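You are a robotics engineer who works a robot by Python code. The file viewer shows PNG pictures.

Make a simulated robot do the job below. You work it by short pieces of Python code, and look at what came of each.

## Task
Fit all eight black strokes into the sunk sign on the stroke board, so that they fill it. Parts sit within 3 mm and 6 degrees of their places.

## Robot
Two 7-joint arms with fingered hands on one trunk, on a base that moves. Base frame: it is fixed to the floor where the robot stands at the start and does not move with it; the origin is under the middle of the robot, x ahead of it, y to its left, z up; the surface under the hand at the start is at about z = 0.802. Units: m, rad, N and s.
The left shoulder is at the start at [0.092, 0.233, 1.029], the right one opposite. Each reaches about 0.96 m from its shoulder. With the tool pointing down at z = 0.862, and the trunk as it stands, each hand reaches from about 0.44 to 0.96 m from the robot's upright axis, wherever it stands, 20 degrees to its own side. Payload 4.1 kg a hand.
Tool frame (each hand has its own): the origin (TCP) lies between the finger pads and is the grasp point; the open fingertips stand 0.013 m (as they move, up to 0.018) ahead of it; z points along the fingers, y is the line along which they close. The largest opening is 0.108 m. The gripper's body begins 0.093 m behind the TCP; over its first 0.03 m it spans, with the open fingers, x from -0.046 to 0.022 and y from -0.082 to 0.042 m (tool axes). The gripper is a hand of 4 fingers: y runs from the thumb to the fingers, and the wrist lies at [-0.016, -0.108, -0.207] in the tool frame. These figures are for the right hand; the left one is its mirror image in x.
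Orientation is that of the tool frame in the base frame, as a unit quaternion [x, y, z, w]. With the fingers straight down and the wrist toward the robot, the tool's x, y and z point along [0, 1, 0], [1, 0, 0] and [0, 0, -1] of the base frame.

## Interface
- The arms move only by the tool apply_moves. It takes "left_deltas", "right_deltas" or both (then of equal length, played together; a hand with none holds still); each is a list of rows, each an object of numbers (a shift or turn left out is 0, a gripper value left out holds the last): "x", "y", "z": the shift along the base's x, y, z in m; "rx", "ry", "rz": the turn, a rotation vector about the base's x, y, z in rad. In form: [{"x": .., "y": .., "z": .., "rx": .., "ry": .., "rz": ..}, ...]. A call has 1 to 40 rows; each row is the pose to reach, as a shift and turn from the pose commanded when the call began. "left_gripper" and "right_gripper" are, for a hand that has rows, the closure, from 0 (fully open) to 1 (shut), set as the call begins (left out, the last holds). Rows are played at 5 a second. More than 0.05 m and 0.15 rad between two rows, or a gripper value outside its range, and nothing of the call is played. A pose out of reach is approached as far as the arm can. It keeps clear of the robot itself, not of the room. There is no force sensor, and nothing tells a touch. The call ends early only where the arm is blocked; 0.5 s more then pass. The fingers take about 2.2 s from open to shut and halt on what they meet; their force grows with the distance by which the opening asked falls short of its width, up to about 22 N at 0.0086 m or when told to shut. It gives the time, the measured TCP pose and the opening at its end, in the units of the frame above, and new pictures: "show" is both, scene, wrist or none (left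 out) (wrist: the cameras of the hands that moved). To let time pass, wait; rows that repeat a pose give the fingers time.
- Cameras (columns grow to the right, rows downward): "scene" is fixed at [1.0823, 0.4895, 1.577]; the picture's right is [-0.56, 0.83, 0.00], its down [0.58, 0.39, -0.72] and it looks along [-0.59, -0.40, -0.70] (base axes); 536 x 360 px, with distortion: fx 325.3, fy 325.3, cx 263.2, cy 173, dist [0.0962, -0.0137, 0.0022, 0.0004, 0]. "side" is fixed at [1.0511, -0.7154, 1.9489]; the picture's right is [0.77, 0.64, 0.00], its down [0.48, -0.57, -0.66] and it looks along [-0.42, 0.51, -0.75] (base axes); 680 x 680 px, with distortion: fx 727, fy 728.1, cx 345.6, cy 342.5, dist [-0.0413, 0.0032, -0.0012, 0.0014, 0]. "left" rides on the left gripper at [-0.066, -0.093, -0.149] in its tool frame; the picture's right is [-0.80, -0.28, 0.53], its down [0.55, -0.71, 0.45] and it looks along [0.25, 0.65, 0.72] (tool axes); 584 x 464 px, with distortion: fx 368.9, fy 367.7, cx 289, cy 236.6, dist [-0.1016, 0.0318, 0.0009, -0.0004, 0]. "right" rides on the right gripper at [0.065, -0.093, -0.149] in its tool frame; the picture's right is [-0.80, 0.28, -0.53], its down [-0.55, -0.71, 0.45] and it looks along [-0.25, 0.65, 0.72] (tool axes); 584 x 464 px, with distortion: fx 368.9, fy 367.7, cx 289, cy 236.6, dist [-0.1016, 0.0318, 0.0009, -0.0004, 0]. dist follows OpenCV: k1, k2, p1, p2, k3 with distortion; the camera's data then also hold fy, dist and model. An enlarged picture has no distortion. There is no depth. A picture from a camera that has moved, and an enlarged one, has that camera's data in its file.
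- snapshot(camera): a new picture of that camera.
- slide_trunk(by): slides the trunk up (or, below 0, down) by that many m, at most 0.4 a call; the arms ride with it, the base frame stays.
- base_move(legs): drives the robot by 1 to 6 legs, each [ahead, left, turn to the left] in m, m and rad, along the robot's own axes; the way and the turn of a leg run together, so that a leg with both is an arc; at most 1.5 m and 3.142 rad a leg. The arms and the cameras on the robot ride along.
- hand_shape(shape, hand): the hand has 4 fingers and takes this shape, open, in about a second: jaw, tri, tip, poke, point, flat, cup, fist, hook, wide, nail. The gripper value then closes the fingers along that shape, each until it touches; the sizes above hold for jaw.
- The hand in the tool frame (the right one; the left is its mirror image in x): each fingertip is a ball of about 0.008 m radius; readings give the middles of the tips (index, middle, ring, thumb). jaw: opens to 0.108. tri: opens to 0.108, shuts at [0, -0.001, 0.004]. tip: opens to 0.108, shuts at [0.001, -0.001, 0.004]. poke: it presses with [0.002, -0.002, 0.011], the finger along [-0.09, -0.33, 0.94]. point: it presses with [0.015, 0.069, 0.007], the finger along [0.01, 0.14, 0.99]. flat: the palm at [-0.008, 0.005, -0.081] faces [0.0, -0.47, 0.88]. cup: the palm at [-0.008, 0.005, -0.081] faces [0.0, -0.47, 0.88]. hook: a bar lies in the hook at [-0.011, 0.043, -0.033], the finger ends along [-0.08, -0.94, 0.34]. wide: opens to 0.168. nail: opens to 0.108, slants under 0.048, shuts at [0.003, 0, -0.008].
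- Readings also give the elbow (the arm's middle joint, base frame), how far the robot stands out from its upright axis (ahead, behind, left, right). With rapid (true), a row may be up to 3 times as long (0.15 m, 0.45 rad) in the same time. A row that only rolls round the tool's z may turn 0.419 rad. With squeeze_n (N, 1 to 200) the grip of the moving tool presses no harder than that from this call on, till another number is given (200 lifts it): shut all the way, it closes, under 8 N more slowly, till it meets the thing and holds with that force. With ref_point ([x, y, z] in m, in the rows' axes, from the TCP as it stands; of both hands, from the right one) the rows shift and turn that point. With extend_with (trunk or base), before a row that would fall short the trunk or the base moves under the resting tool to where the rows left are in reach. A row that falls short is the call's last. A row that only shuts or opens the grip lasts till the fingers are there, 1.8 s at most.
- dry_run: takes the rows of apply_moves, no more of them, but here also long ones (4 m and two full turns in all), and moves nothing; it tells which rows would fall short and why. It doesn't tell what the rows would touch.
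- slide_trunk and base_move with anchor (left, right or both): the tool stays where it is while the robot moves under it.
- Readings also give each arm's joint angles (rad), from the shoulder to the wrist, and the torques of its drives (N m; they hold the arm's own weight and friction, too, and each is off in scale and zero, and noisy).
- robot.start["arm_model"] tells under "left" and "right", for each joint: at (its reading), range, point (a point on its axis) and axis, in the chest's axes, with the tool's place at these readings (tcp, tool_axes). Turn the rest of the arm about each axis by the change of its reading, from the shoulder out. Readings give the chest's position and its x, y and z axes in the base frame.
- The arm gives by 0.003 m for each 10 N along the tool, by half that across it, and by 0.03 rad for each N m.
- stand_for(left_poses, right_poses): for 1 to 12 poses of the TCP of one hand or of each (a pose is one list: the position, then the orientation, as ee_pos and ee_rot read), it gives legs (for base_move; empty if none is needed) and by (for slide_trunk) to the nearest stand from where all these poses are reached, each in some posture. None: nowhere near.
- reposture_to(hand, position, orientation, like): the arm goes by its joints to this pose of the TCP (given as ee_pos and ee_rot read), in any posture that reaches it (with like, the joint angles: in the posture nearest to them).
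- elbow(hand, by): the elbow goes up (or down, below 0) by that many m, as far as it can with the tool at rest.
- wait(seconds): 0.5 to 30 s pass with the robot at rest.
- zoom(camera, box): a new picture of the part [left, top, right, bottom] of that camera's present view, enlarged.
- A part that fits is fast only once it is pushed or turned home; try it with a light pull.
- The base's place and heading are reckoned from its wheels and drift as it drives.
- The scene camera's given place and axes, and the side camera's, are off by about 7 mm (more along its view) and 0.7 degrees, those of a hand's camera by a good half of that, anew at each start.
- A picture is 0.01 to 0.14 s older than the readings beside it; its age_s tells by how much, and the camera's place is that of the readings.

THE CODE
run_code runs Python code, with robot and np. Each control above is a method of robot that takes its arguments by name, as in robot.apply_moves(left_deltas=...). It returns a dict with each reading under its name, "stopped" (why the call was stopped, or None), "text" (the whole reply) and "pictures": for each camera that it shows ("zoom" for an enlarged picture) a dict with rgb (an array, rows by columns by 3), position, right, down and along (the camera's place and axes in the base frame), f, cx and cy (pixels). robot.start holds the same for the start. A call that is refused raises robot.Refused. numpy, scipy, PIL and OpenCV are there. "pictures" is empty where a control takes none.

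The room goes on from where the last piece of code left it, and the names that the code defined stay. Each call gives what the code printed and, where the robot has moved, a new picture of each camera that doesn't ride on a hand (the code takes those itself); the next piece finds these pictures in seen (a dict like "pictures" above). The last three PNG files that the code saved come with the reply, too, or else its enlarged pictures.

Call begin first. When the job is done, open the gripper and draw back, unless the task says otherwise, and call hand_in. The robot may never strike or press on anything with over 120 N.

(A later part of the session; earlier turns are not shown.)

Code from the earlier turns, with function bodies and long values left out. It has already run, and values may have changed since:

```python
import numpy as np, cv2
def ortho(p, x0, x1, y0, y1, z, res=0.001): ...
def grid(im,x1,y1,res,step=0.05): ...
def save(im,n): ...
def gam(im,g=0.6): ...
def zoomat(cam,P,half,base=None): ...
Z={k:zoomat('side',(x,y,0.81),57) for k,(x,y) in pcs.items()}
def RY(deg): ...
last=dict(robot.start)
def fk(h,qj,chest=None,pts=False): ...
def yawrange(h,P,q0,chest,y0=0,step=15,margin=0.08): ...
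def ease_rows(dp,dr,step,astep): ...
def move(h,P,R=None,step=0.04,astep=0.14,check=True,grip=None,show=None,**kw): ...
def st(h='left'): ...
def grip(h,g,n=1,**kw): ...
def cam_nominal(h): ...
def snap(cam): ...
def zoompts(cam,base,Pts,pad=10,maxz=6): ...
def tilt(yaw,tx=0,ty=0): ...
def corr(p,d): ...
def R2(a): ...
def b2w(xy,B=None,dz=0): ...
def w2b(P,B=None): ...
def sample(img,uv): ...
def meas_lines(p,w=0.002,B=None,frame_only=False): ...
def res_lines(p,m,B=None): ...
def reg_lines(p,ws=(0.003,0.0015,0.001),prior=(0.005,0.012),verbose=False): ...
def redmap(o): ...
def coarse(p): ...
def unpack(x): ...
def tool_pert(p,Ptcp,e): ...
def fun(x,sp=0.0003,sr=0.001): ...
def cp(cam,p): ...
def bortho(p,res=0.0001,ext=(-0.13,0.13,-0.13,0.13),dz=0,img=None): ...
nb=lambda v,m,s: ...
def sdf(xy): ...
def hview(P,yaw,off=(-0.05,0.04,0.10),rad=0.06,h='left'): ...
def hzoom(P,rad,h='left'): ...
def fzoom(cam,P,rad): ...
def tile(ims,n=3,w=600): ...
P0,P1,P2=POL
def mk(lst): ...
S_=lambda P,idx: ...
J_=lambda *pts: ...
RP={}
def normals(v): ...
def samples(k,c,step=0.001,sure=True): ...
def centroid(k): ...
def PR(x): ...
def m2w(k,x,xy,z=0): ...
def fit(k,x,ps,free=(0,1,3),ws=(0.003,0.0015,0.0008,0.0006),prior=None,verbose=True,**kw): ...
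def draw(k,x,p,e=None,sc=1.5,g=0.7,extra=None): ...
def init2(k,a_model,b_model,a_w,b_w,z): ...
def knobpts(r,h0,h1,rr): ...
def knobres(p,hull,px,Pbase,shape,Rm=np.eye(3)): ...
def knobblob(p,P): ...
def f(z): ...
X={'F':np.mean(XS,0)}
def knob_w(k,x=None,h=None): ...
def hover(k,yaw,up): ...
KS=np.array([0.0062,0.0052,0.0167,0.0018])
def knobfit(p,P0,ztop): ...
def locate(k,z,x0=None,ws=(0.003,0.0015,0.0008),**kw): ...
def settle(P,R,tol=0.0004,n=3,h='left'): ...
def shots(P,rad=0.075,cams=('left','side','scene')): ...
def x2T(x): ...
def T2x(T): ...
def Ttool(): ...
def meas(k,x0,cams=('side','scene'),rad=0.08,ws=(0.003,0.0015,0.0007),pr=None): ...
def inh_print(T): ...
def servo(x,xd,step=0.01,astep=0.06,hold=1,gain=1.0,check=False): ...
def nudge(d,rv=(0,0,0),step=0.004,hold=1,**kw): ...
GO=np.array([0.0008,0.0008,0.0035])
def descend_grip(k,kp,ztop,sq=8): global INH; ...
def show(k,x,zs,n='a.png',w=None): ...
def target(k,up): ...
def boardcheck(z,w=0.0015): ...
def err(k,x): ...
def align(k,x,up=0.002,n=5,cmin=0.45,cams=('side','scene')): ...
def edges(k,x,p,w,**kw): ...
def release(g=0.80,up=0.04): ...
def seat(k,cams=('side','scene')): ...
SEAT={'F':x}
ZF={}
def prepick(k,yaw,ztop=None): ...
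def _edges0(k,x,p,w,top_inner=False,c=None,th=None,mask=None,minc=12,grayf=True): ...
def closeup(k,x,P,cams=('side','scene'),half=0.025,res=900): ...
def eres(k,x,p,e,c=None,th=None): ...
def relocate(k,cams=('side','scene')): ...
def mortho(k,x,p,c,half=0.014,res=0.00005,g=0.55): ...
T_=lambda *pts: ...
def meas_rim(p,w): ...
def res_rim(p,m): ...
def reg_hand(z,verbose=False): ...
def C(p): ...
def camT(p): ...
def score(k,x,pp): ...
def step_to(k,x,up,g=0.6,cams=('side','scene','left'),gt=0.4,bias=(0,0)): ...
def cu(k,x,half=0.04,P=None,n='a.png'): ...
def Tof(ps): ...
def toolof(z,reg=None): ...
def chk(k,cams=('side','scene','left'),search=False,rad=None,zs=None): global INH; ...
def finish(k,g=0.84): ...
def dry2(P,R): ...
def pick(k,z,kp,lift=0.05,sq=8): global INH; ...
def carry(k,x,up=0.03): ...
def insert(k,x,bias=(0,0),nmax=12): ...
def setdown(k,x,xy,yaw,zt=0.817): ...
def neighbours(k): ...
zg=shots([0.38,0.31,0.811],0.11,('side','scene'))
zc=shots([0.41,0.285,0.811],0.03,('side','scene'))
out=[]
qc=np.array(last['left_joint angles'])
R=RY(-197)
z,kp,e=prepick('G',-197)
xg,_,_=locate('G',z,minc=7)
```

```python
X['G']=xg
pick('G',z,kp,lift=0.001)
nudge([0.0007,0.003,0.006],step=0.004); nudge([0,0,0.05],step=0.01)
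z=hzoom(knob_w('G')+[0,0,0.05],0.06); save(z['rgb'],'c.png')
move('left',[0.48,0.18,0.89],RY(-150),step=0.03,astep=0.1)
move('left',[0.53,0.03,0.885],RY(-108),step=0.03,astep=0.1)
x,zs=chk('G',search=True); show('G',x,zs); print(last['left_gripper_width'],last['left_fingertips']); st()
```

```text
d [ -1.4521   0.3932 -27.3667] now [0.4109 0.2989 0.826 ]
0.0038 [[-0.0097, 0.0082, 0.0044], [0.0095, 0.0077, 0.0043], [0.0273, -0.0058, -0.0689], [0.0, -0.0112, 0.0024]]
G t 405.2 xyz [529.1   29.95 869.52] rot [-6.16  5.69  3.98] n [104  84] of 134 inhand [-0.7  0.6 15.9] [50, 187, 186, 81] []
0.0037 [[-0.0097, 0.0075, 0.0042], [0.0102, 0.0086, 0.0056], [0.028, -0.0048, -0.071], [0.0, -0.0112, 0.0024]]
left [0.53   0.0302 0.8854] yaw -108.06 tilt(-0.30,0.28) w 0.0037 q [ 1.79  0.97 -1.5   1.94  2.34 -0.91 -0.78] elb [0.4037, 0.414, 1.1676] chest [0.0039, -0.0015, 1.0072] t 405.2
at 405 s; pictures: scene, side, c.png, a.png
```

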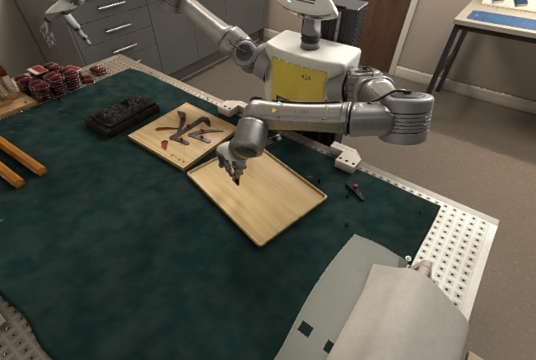

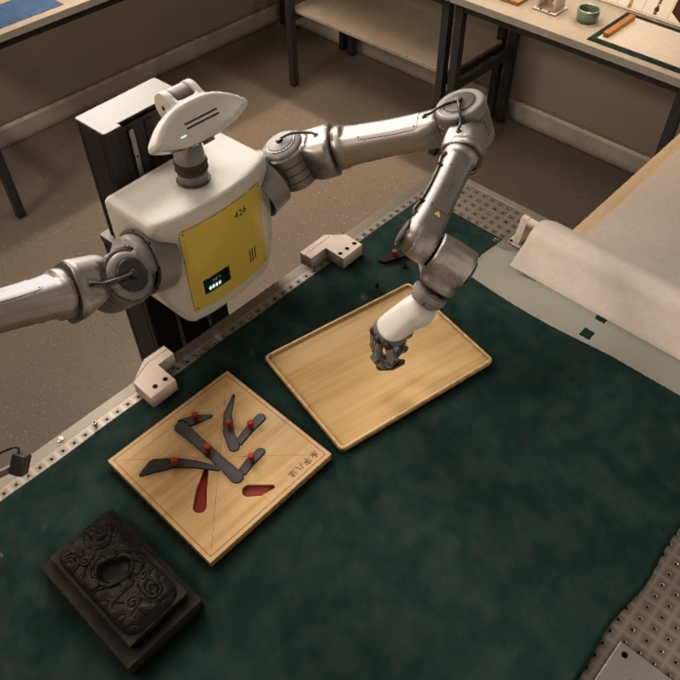

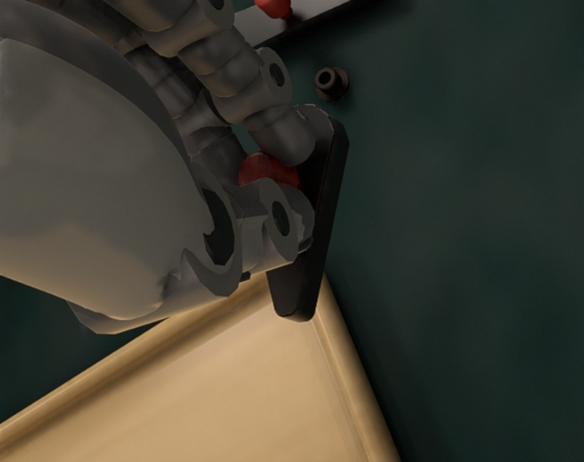

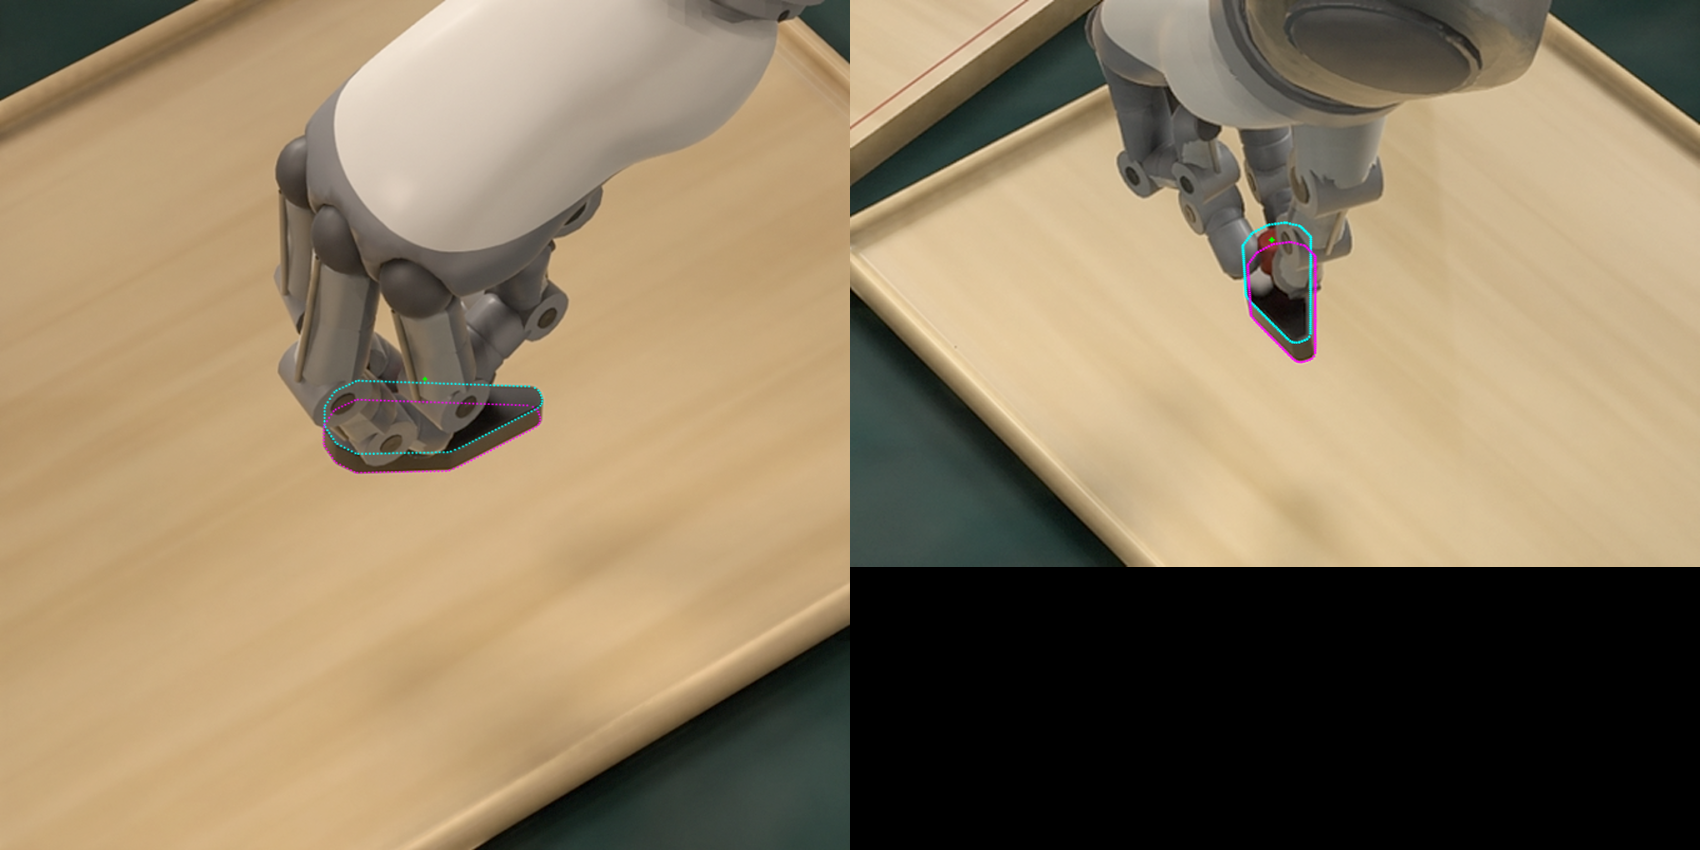

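```python
x,zs=carry('G',x); neighbours('G')
x,zs,e=step_to('G',x,0.010,g=0.9,gt=0.8)
show('G',x,zs,'b.png')
x,zs,ok=insert('G',x,nmax=9)
cu('G',x,0.04); print(ok); st()
```

```text
left [ 0.5039 -0.3165  0.8719] yaw -104.96 tilt(4.05,-5.15) w 0.0037 q [ 1.98  0.22 -1.54  1.48  2.15 -0.59 -0.4 ] elb [0.4392, 0.1209, 1.1633] chest [0.0026, -0.0034, 1.0074] t 409.5
G t 409.5 xyz [ 504.57 -317.49  857.05] rot [-3.19  0.21 -0.45] n [77 72 82] of 134 inhand [-0.7  0.  15.9] [230, 229, 230, 230] [77]
   err xy [-0.16 -0.6 ] yaw -0.37 underside h 29.64 (29.42..29.89) min clearance 0.27
   board in side 118 shift mm [-0.02 -0.04] deg 0.004 mad 0.02
   board in scene 224 shift mm [ 0.13 -0.05] deg 0.008 mad 0.03
{'D': [-57.0, -24.0]}
G t 411.8 xyz [ 505.6  -316.12  837.76] rot [-2.88  1.28 -0.98] n [76 65 87] of 134 inhand [-0.6 -0.4 16. ] [227, 227, 221, 227] [44]
   err xy [0.87 0.77] yaw -0.05 underside h 10.35 (9.64..11.24) min clearance -0.57
   err xy [0.87 0.77] yaw -0.05 underside h 10.35 (9.64..11.24) min clearance -0.57
G t 413.1 xyz [ 504.87 -317.73  829.43] rot [-2.79  0.96 -0.58] n [76 77 97] of 134 inhand [-0.5 -0.2 16.1] [250, 246, 248, 245] [43]
   err xy [ 0.13 -0.84] yaw 0.04 underside h 2.02 (1.53..2.63) min clearance 0.08
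      cmd 3.0 push 0.0
G t 414.0 xyz [ 504.43 -316.15  827.17] rot [-3.18 -0.68  0.11] n [74 24 80] of 134 inhand [-0.7 -0.1 15.8] [164, 166, 177, 160] [42]
   err xy [-0.31  0.74] yaw -0.35 underside h -0.24 (-0.58..0.04) min clearance -0.05
      cmd -0.5 push 0.2
G t 414.9 xyz [ 504.72 -316.83  826.27] rot [-2.29  0.5  -0.61] n [36 30 59] of 134 inhand [-0.5 -0.2 16.4] [124, 124, 131, 124] [39]
   err xy [-0.02  0.06] yaw 0.54 underside h -1.14 (-1.49..-0.72) min clearance 0.40
      cmd -0.2 push 0.0
G t 415.8 xyz [ 504.71 -316.85  824.99] rot [-2.54  0.67 -0.19] n [32 29 56] of 134 inhand [-0.5 -0.3 16.3] [114, 116, 108, 80] [40]
   err xy [-0.02  0.04] yaw 0.28 underside h -2.42 (-2.71..-2.05) min clearance 0.47
      cmd -3.0 push 0.6
G t 416.9 xyz [ 505.09 -317.98  819.4 ] rot [-3.95  2.04  2.9 ] n [47 13 51] of 134 inhand [ 0.4  0.7 19.2] [100, 100, 84, 111] [49]
   err xy [ 0.35 -1.09] yaw -1.12 underside h -8.01 (-8.77..-7.13) min clearance 0.09
      cmd -5.8 push 0.0
True
left [ 0.5044 -0.3156  0.8372] yaw -104.51 tilt(3.01,-6.26) w 0.0038 q [ 1.92  0.2  -1.58  1.49  2.12 -0.52 -0.39] elb [0.4454, 0.1267, 1.1407] chest [0.0028, -0.0026, 1.0084] t 416.9
at 417 s; pictures: scene, side, b.png, a.png
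```

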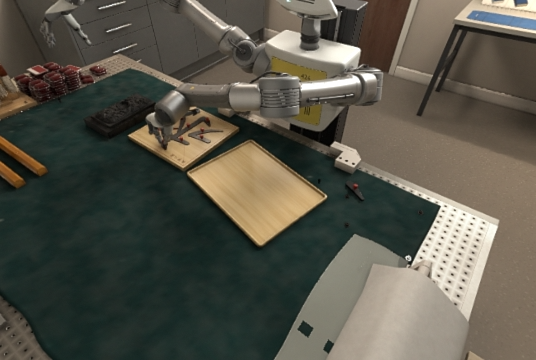

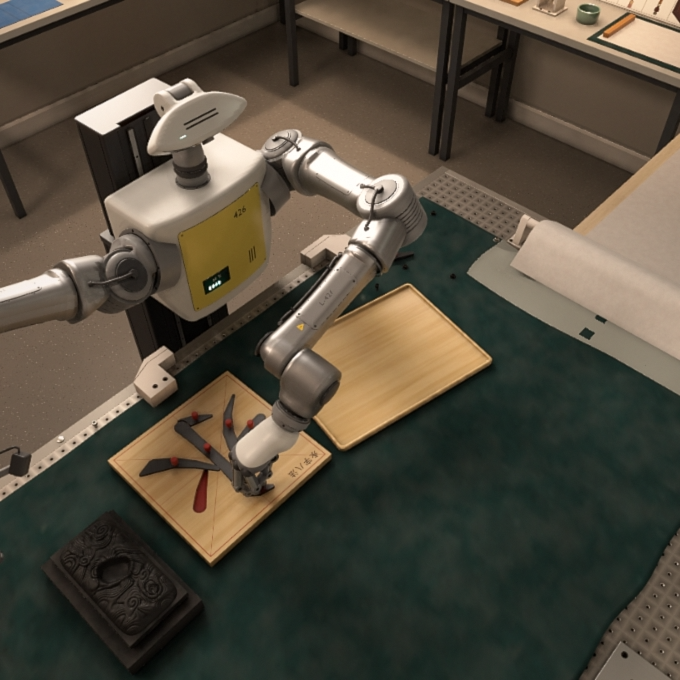

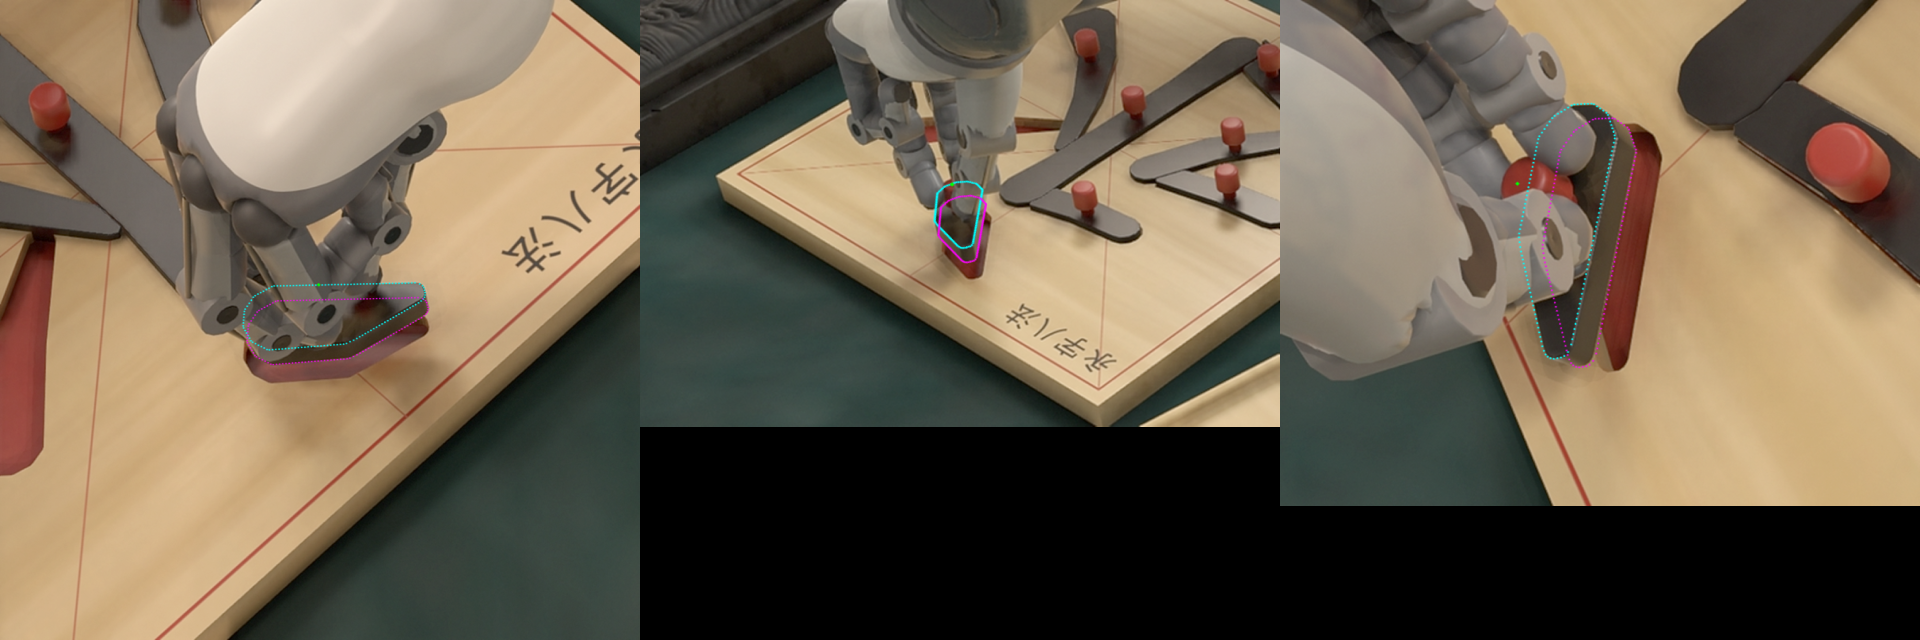

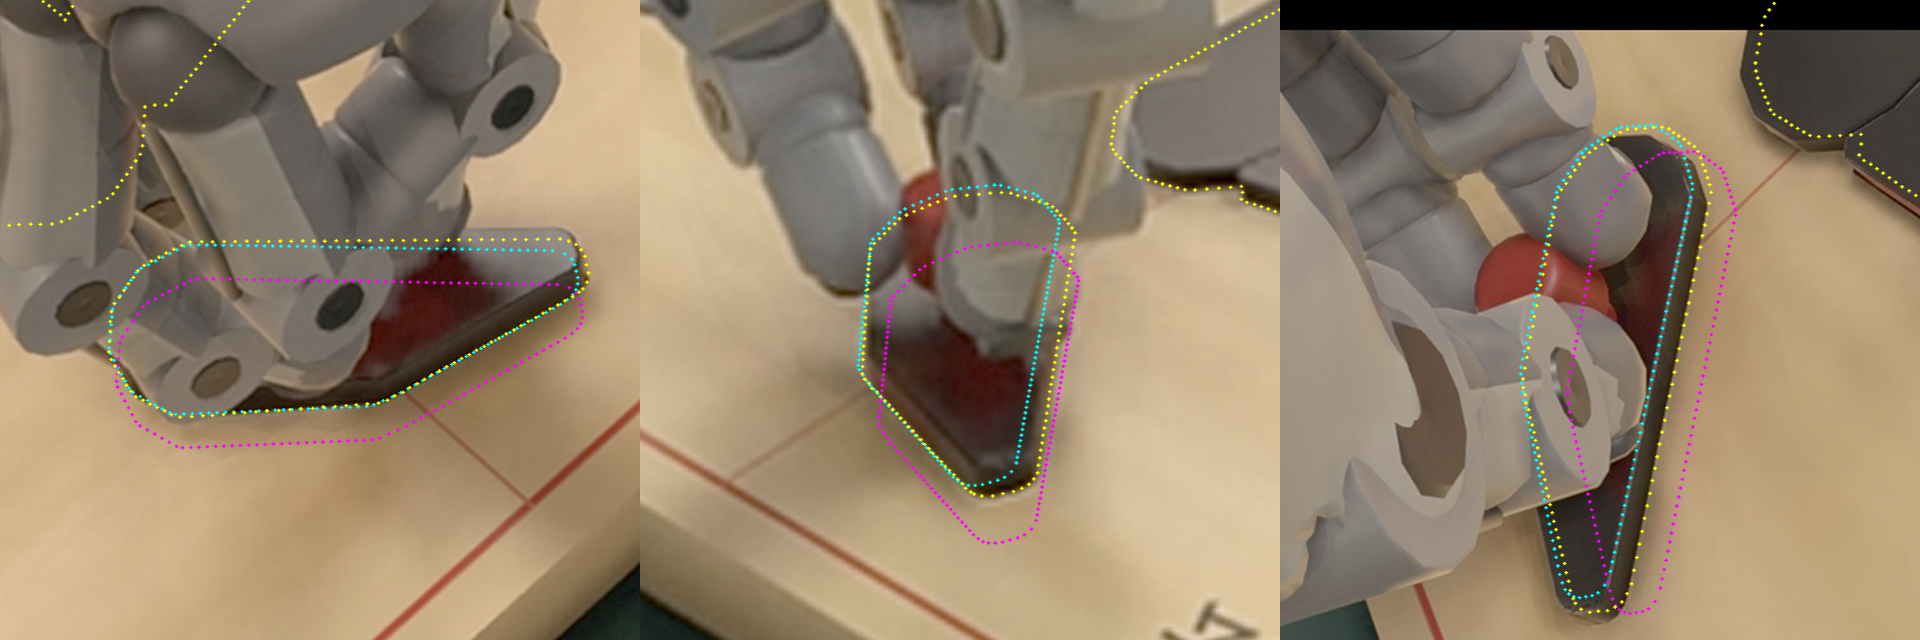

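```python
def finish(k,g=0.84):
    release(g)
    move('left',[0.68,-0.12,0.95],RY(-40)) if False else move('left',[0.47,0.10,0.96],RY(-100))
    grip('left',0.74,1)
    x,zs=seat(k); SEAT[k]=x; [boardcheck(z) for z in zs]
    save(tile([z['rgb'] for z in zs]+[draw(k,x,C(z)) for z in zs],4,480),'b.png')
    return x,zs
x,zs=finish('G')
zb=[ZF['H'][0],zoomat('scene',(0.27,0.30,0.82),45)]; zb[1]['cam']='scene'
zb[0]=Z['H']; zb[0]['cam']='side'
save(np.vstack([np.hstack([grid(gam(ortho(C(z),0.18,0.37,0.19,0.40,zz,0.00035),0.7),0.37,0.40,0.00035,0.02) for zz in(0.802,0.83,0.845)]) for z in zb]),'a.png')
```

```text
G xyz [ 504.34 -316.65  821.54] yaw/tilt [-2.08 -1.95 -0.93] n [110, 51] of 134 mad [0.11, 0.19]
   err xy [-0.4   0.24] yaw 0.75 underside h -5.87 (-6.50..-5.23) min clearance 0.24
   board in side 138 shift mm [0.09 0.01] deg -0.002 mad 0.02
   board in scene 234 shift mm [ 0.07 -0.03] deg -0.003 mad 0.07
at 425 s; pictures: scene, side, b.png, a.png
```

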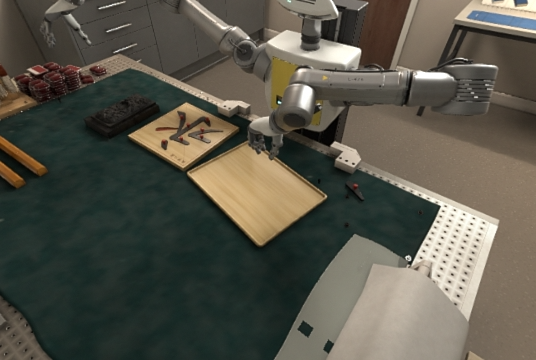

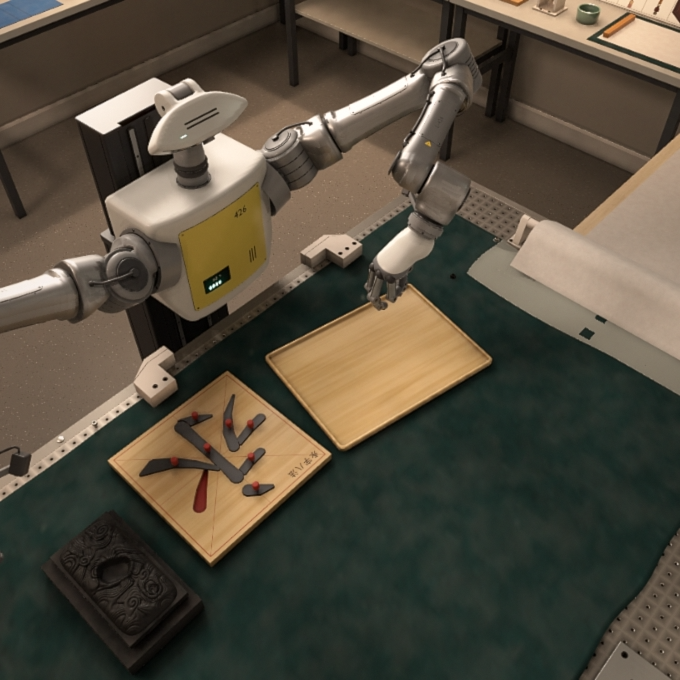

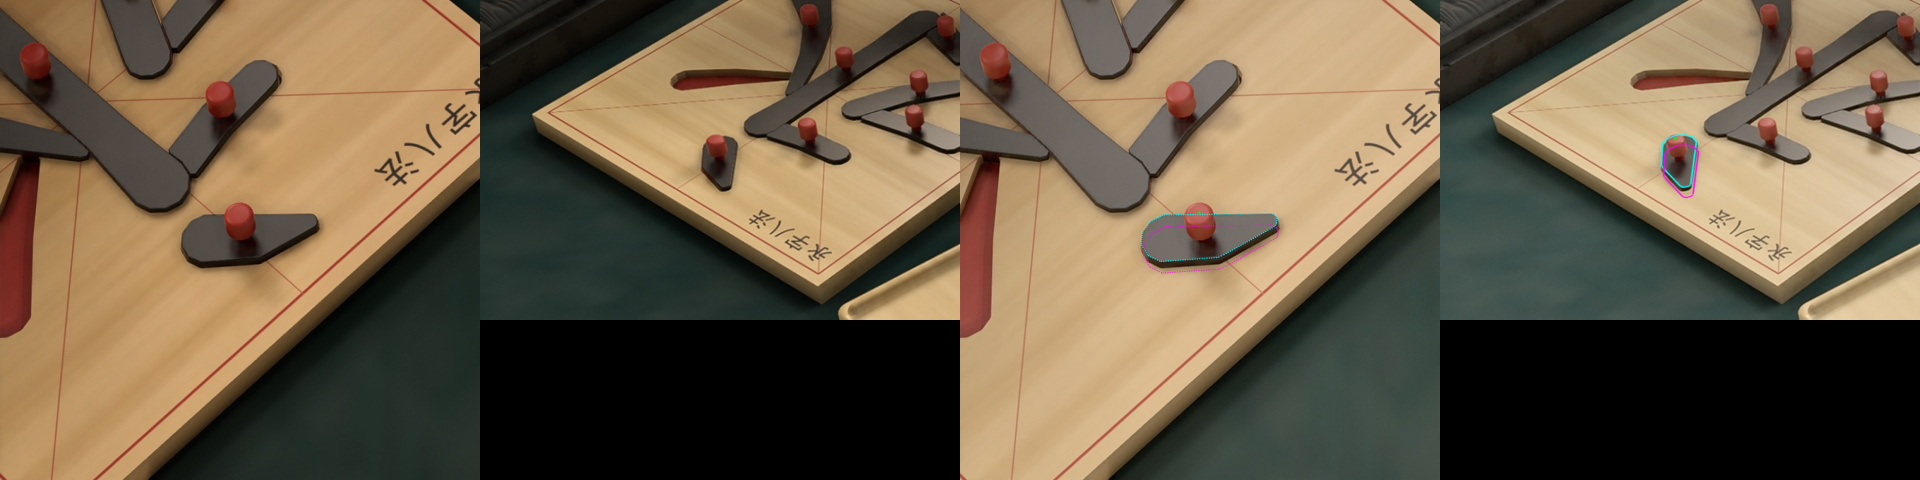

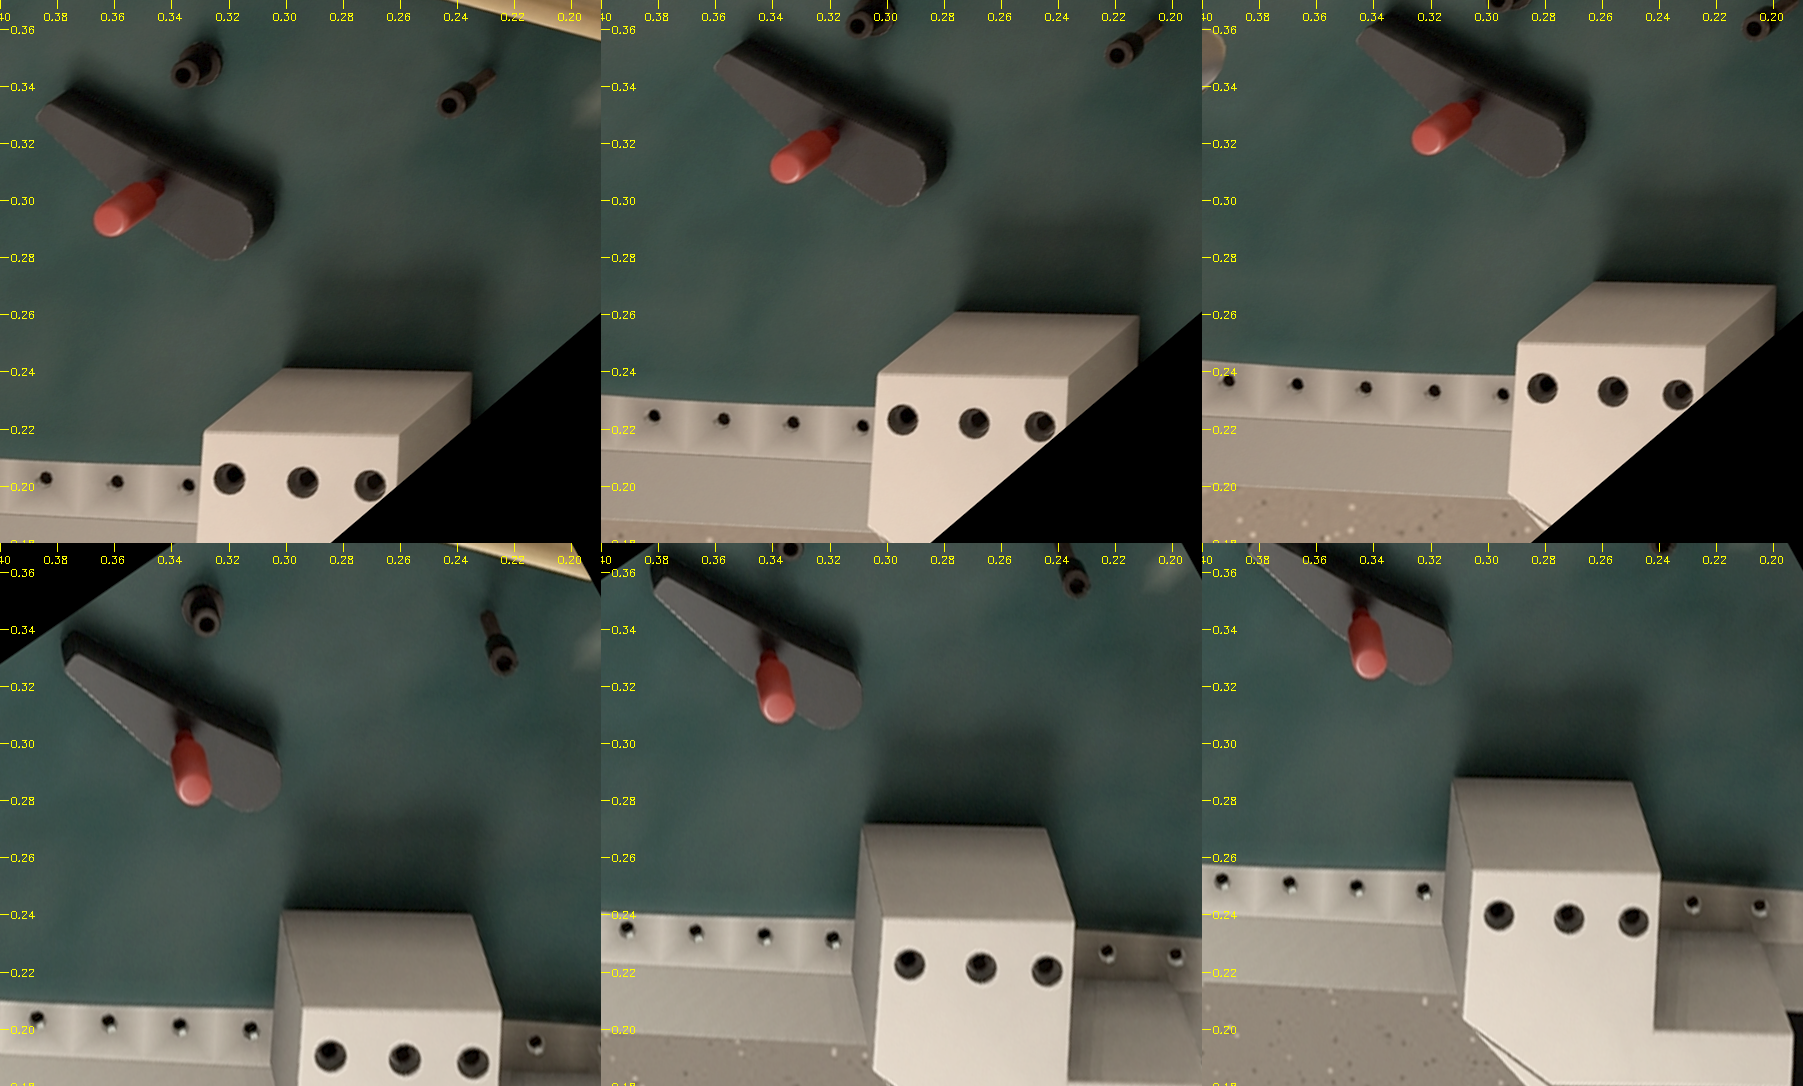

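```python
GH=0.0115
move('left',[0.40,0.30,0.94],RY(-150)); st()
for y in(-150,-165,-175):
    R=RY(y); print(y,dry2(knob_w('H')-R.apply(GO),R))
z,kp,e=prepick('H',-162)
xh,_,_=locate('H',z,minc=7)
save(draw('H',xh,C(z),extra=knobpts(*KS)[::5]+np.r_[kp,0.811]),'c.png')
```

```text
left [0.399  0.2992 0.9409] yaw -150.16 tilt(-0.02,-0.26) w 0.026 q [ 1.73  1.55 -1.36  2.13  2.63 -1.66 -1.64] elb [0.2384, 0.56, 1.1669] chest [0.0025, -0.0016, 1.0087] t 427.6
-150 every row is in reach
-165 every row is in reach
-175 every row is in reach
left [0.3111 0.3376 0.8541] yaw -162.02 tilt(0.03,-0.16) w 0.026 q [ 1.54  1.72 -1.39  2.45  2.46 -1.58 -1.85] elb [0.1768, 0.5896, 1.1416] chest [0.002, -0.0014, 1.0087] t 430.4
knob [310.3 336.2] expected [310.5 337.8 822.5] res 0.21
H xyz [311.13 337.34 811.  ] yaw/tilt [-74.96   0.     0.  ] n [125] of 188 mad [0.19]
   knob [310.33 336.18] res 0.21 in model [ 34.84 -71.85] was [ 33.93 -70.78]
at 430 s; pictures: scene, side, c.png
```

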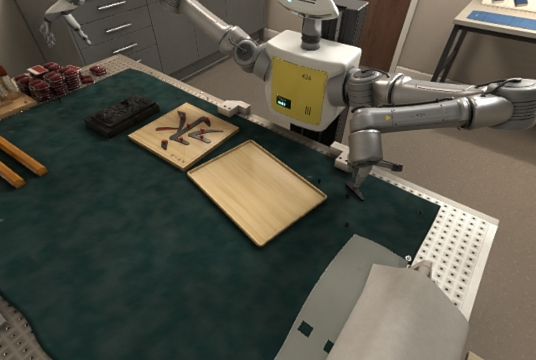

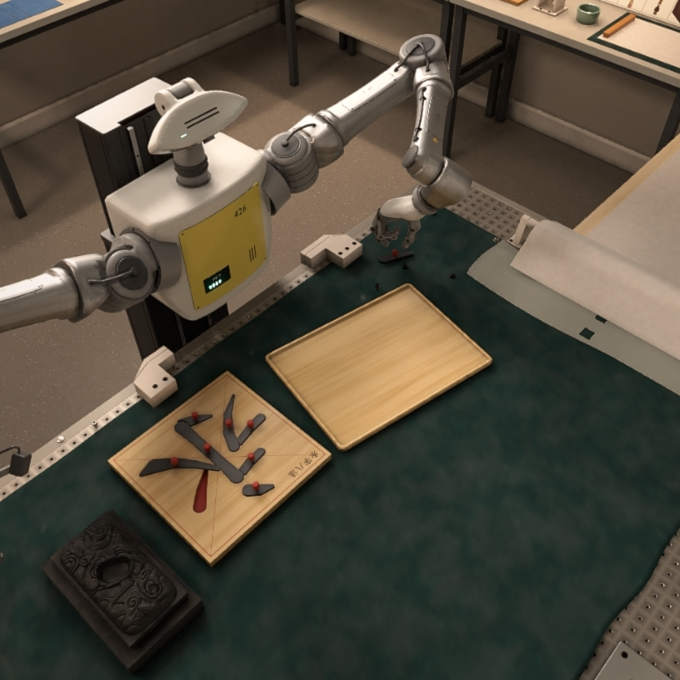

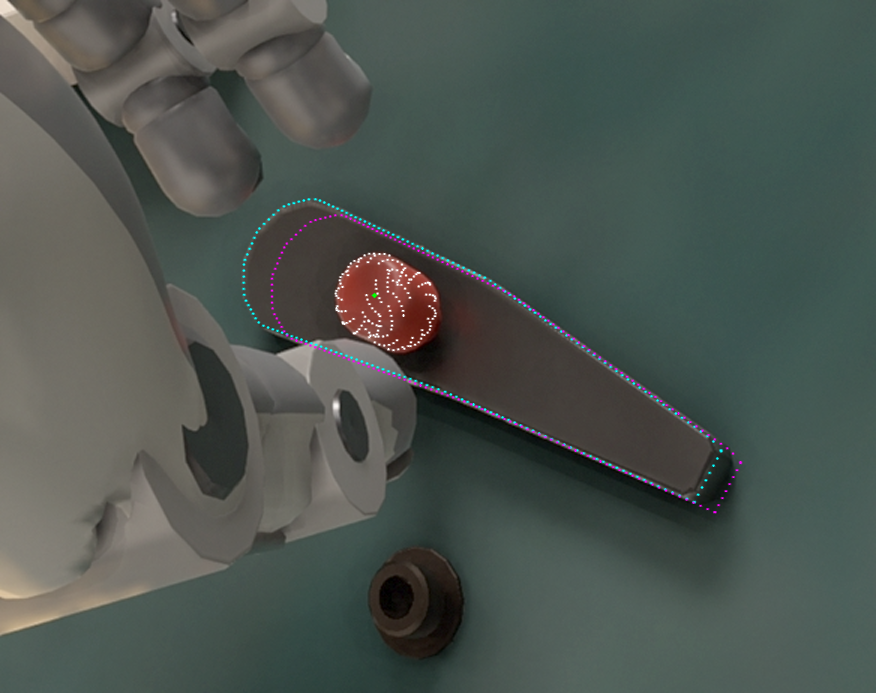

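```python
GH=0.011; X['H'][3]=xh[3]
pick('H',z,kp,lift=0.06)
move('left',[0.44,0.24,0.895],RY(-140),step=0.03,astep=0.1)
move('left',[0.53,0.03,0.885],RY(-98),step=0.03,astep=0.1)
x,zs=chk('H',search=True); show('H',x,zs); print(last['left_gripper_width'],last['left_fingertips']); st()
```

```text
d [ -0.5746  -1.0577 -27.859 ] now [0.3107 0.3375 0.8257]
0.0041 [[-0.0092, 0.0058, 0.0039], [0.0093, 0.0108, 0.0039], [0.0271, -0.0039, -0.0709], [-0.0008, -0.0097, 0.0032]]
H t 442.4 xyz [530.77  28.19 871.06] rot [-6.92  0.48 -0.08] n [ 91 181] of 188 inhand [ 1.3  0.6 14. ] [158, 271, 272, 228] []
0.0037 [[-0.0092, 0.0058, 0.0039], [0.0093, 0.0114, 0.0043], [0.0271, -0.0039, -0.0709], [-0.0008, -0.0097, 0.0032]]
left [0.5296 0.0289 0.8851] yaw -98.15 tilt(0.01,0.11) w 0.0037 q [ 1.86  1.01 -1.6   2.03  2.26 -0.74 -0.58] elb [0.3873, 0.4194, 1.1869] chest [0.0047, -0.0013, 1.0069] t 442.4
at 442 s; pictures: scene, side, a.png
```

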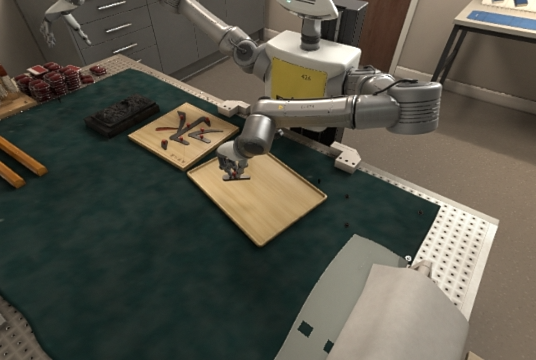

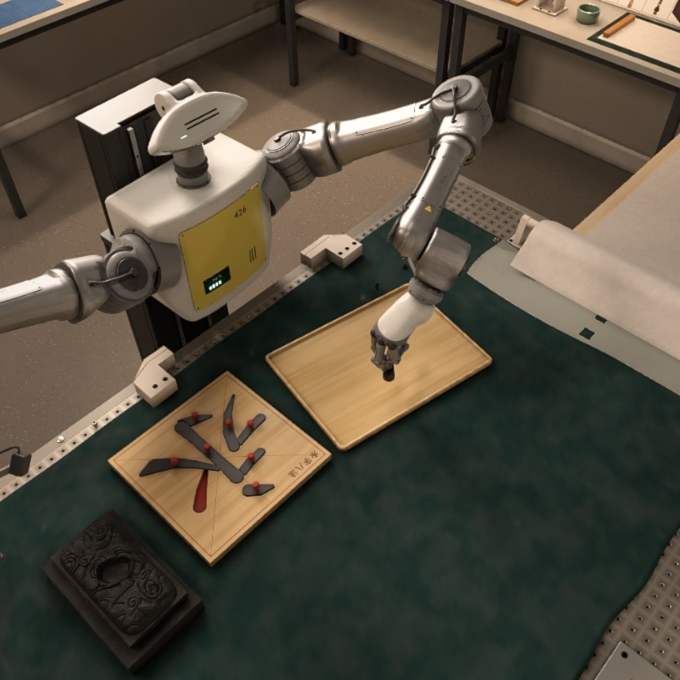

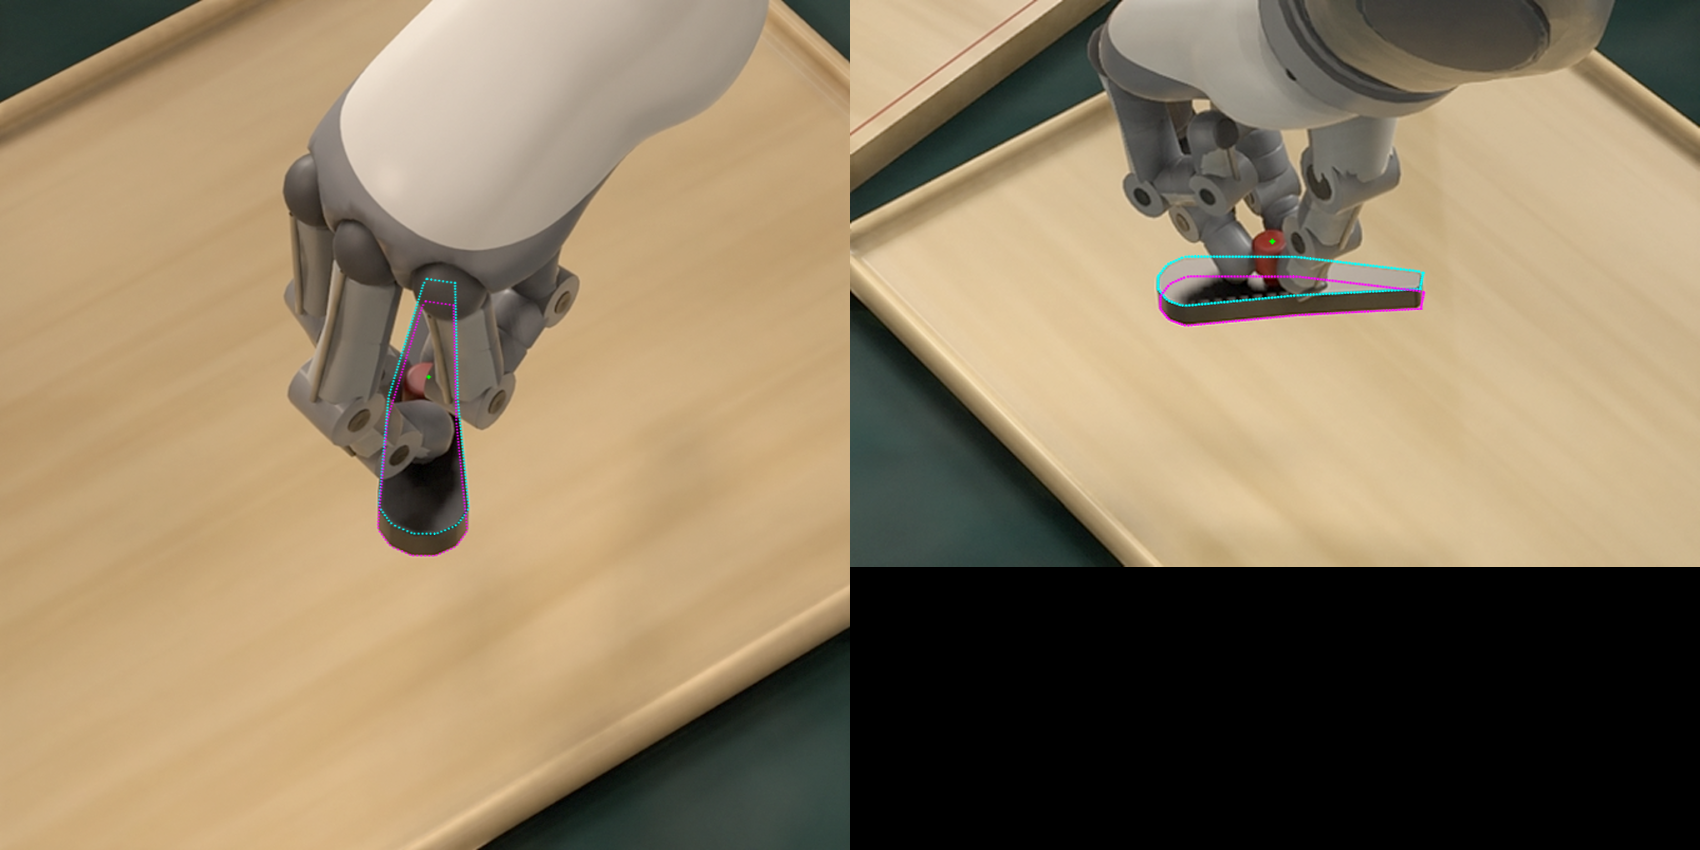

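```python
RP['H']=mk(S_(P1,[0,1,2,3,4,5])+T_((6.9,-31.75))+J_((-0.15,-36.8))+S_(P1,[79,80,82,83,84,85,86]))
SEAT['F'],_=seat('F')
x,zs=carry('H',x,0.04); neighbours('H')
x,zs,e=step_to('H',x,0.010,g=0.9,gt=0.8)
show('H',x,zs,'b.png')
x,zs,ok=insert('H',x,nmax=9)
cu('H',x,0.05); print(ok); st()
```

```text
F xyz [ 356.44 -377.14  821.  ] yaw/tilt [-3.03 -0.78 -0.84] n [258, 140] of 293 mad [0.1, 0.1]
   err xy [0.35 0.37] yaw -0.20 underside h -6.41 (-6.76..-5.99) min clearance 0.31
left [ 0.4346 -0.3829  0.8809] yaw -94.13 tilt(0.45,-0.36) w 0.0036 q [ 2.18  0.05 -1.61  1.43  2.13 -0.52  0.02] elb [0.3888, 0.0482, 1.201] chest [0.0017, -0.0035, 1.0064] t 447.5
H t 447.5 xyz [ 435.1  -384.46  867.13] rot [-2.71  0.34 -1.49] n [ 62 172  50] of 188 inhand [ 1.7  1.6 13.9] [283, 283, 275, 274] [103]
   err xy [0.33 0.37] yaw 0.12 underside h 39.72 (39.11..40.36) min clearance -0.07
   board in side 115 shift mm [ 0.1  -0.02] deg 0.006 mad 0.01
   board in scene 202 shift mm [-0.04 -0.14] deg 0.001 mad 0.04
{'F': [-80.0, -3.0], 'A': [-60.0, -64.0]}
H t 450.6 xyz [ 434.94 -384.22  836.75] rot [-3.1   1.53 -0.89] n [ 77 143  67] of 188 inhand [ 1.7  1.2 13.9] [287, 287, 277, 276] [45]
   err xy [0.16 0.61] yaw -0.27 underside h 9.34 (8.71..10.00) min clearance -0.19
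   err xy [0.16 0.61] yaw -0.27 underside h 9.34 (8.71..10.00) min clearance -0.19
H t 451.9 xyz [ 434.69 -385.11  830.92] rot [-3.2   0.75 -0.37] n [ 77 170  84] of 188 inhand [ 1.6  1.1 14. ] [330, 330, 326, 331] [32]
   err xy [-0.09 -0.28] yaw -0.37 underside h 3.51 (3.19..3.87) min clearance 0.34
      cmd 3.0 push 0.0
H t 452.8 xyz [ 433.84 -384.76  828.11] rot [-2.58  0.36  0.33] n [ 71 160  61] of 188 inhand [ 1.7  1.2 14. ] [289, 291, 272, 288] [30]
   err xy [-0.93  0.07] yaw 0.25 underside h 0.70 (0.38..1.11) min clearance -0.31
      cmd 1.0 push 0.0
H t 453.7 xyz [ 434.72 -385.18  828.11] rot [-2.6  -0.07  0.08] n [ 68 163  77] of 188 inhand [ 1.7  0.9 14. ] [307, 291, 293, 282] [31]
   err xy [-0.05 -0.35] yaw 0.22 underside h 0.70 (0.68..0.72) min clearance 0.21
      cmd 1.0 push 0.0
H t 454.6 xyz [ 434.64 -384.31  825.6 ] rot [-2.62  0.17 -0.31] n [ 20 110  46] of 188 inhand [ 1.5  1.1 14.2] [175, 175, 130, 176] [46]
   err xy [-0.13  0.52] yaw 0.21 underside h -1.81 (-1.87..-1.70) min clearance 0.19
      cmd -1.8 push 0.0
H t 455.7 xyz [ 435.74 -385.87  819.38] rot [-3.45 -8.44  9.35] n [34 91 44] of 188 inhand [ 2.1  2.1 16.9] [155, 154, 153, 168] [51]
   err xy [ 0.97 -1.04] yaw -0.63 underside h -8.03 (-10.07..-5.10) min clearance -1.66
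      cmd -5.8 push 0.0
True
left [ 0.4341 -0.3851  0.8359] yaw -94.13 tilt(-1.31,-1.33) w 0.0043 q [ 2.12  0.01 -1.66  1.44  2.1  -0.44  0.02] elb [0.3969, 0.0447, 1.1739] chest [0.0032, -0.0045, 1.0095] t 455.7
at 456 s; pictures: scene, side, b.png, a.png
```

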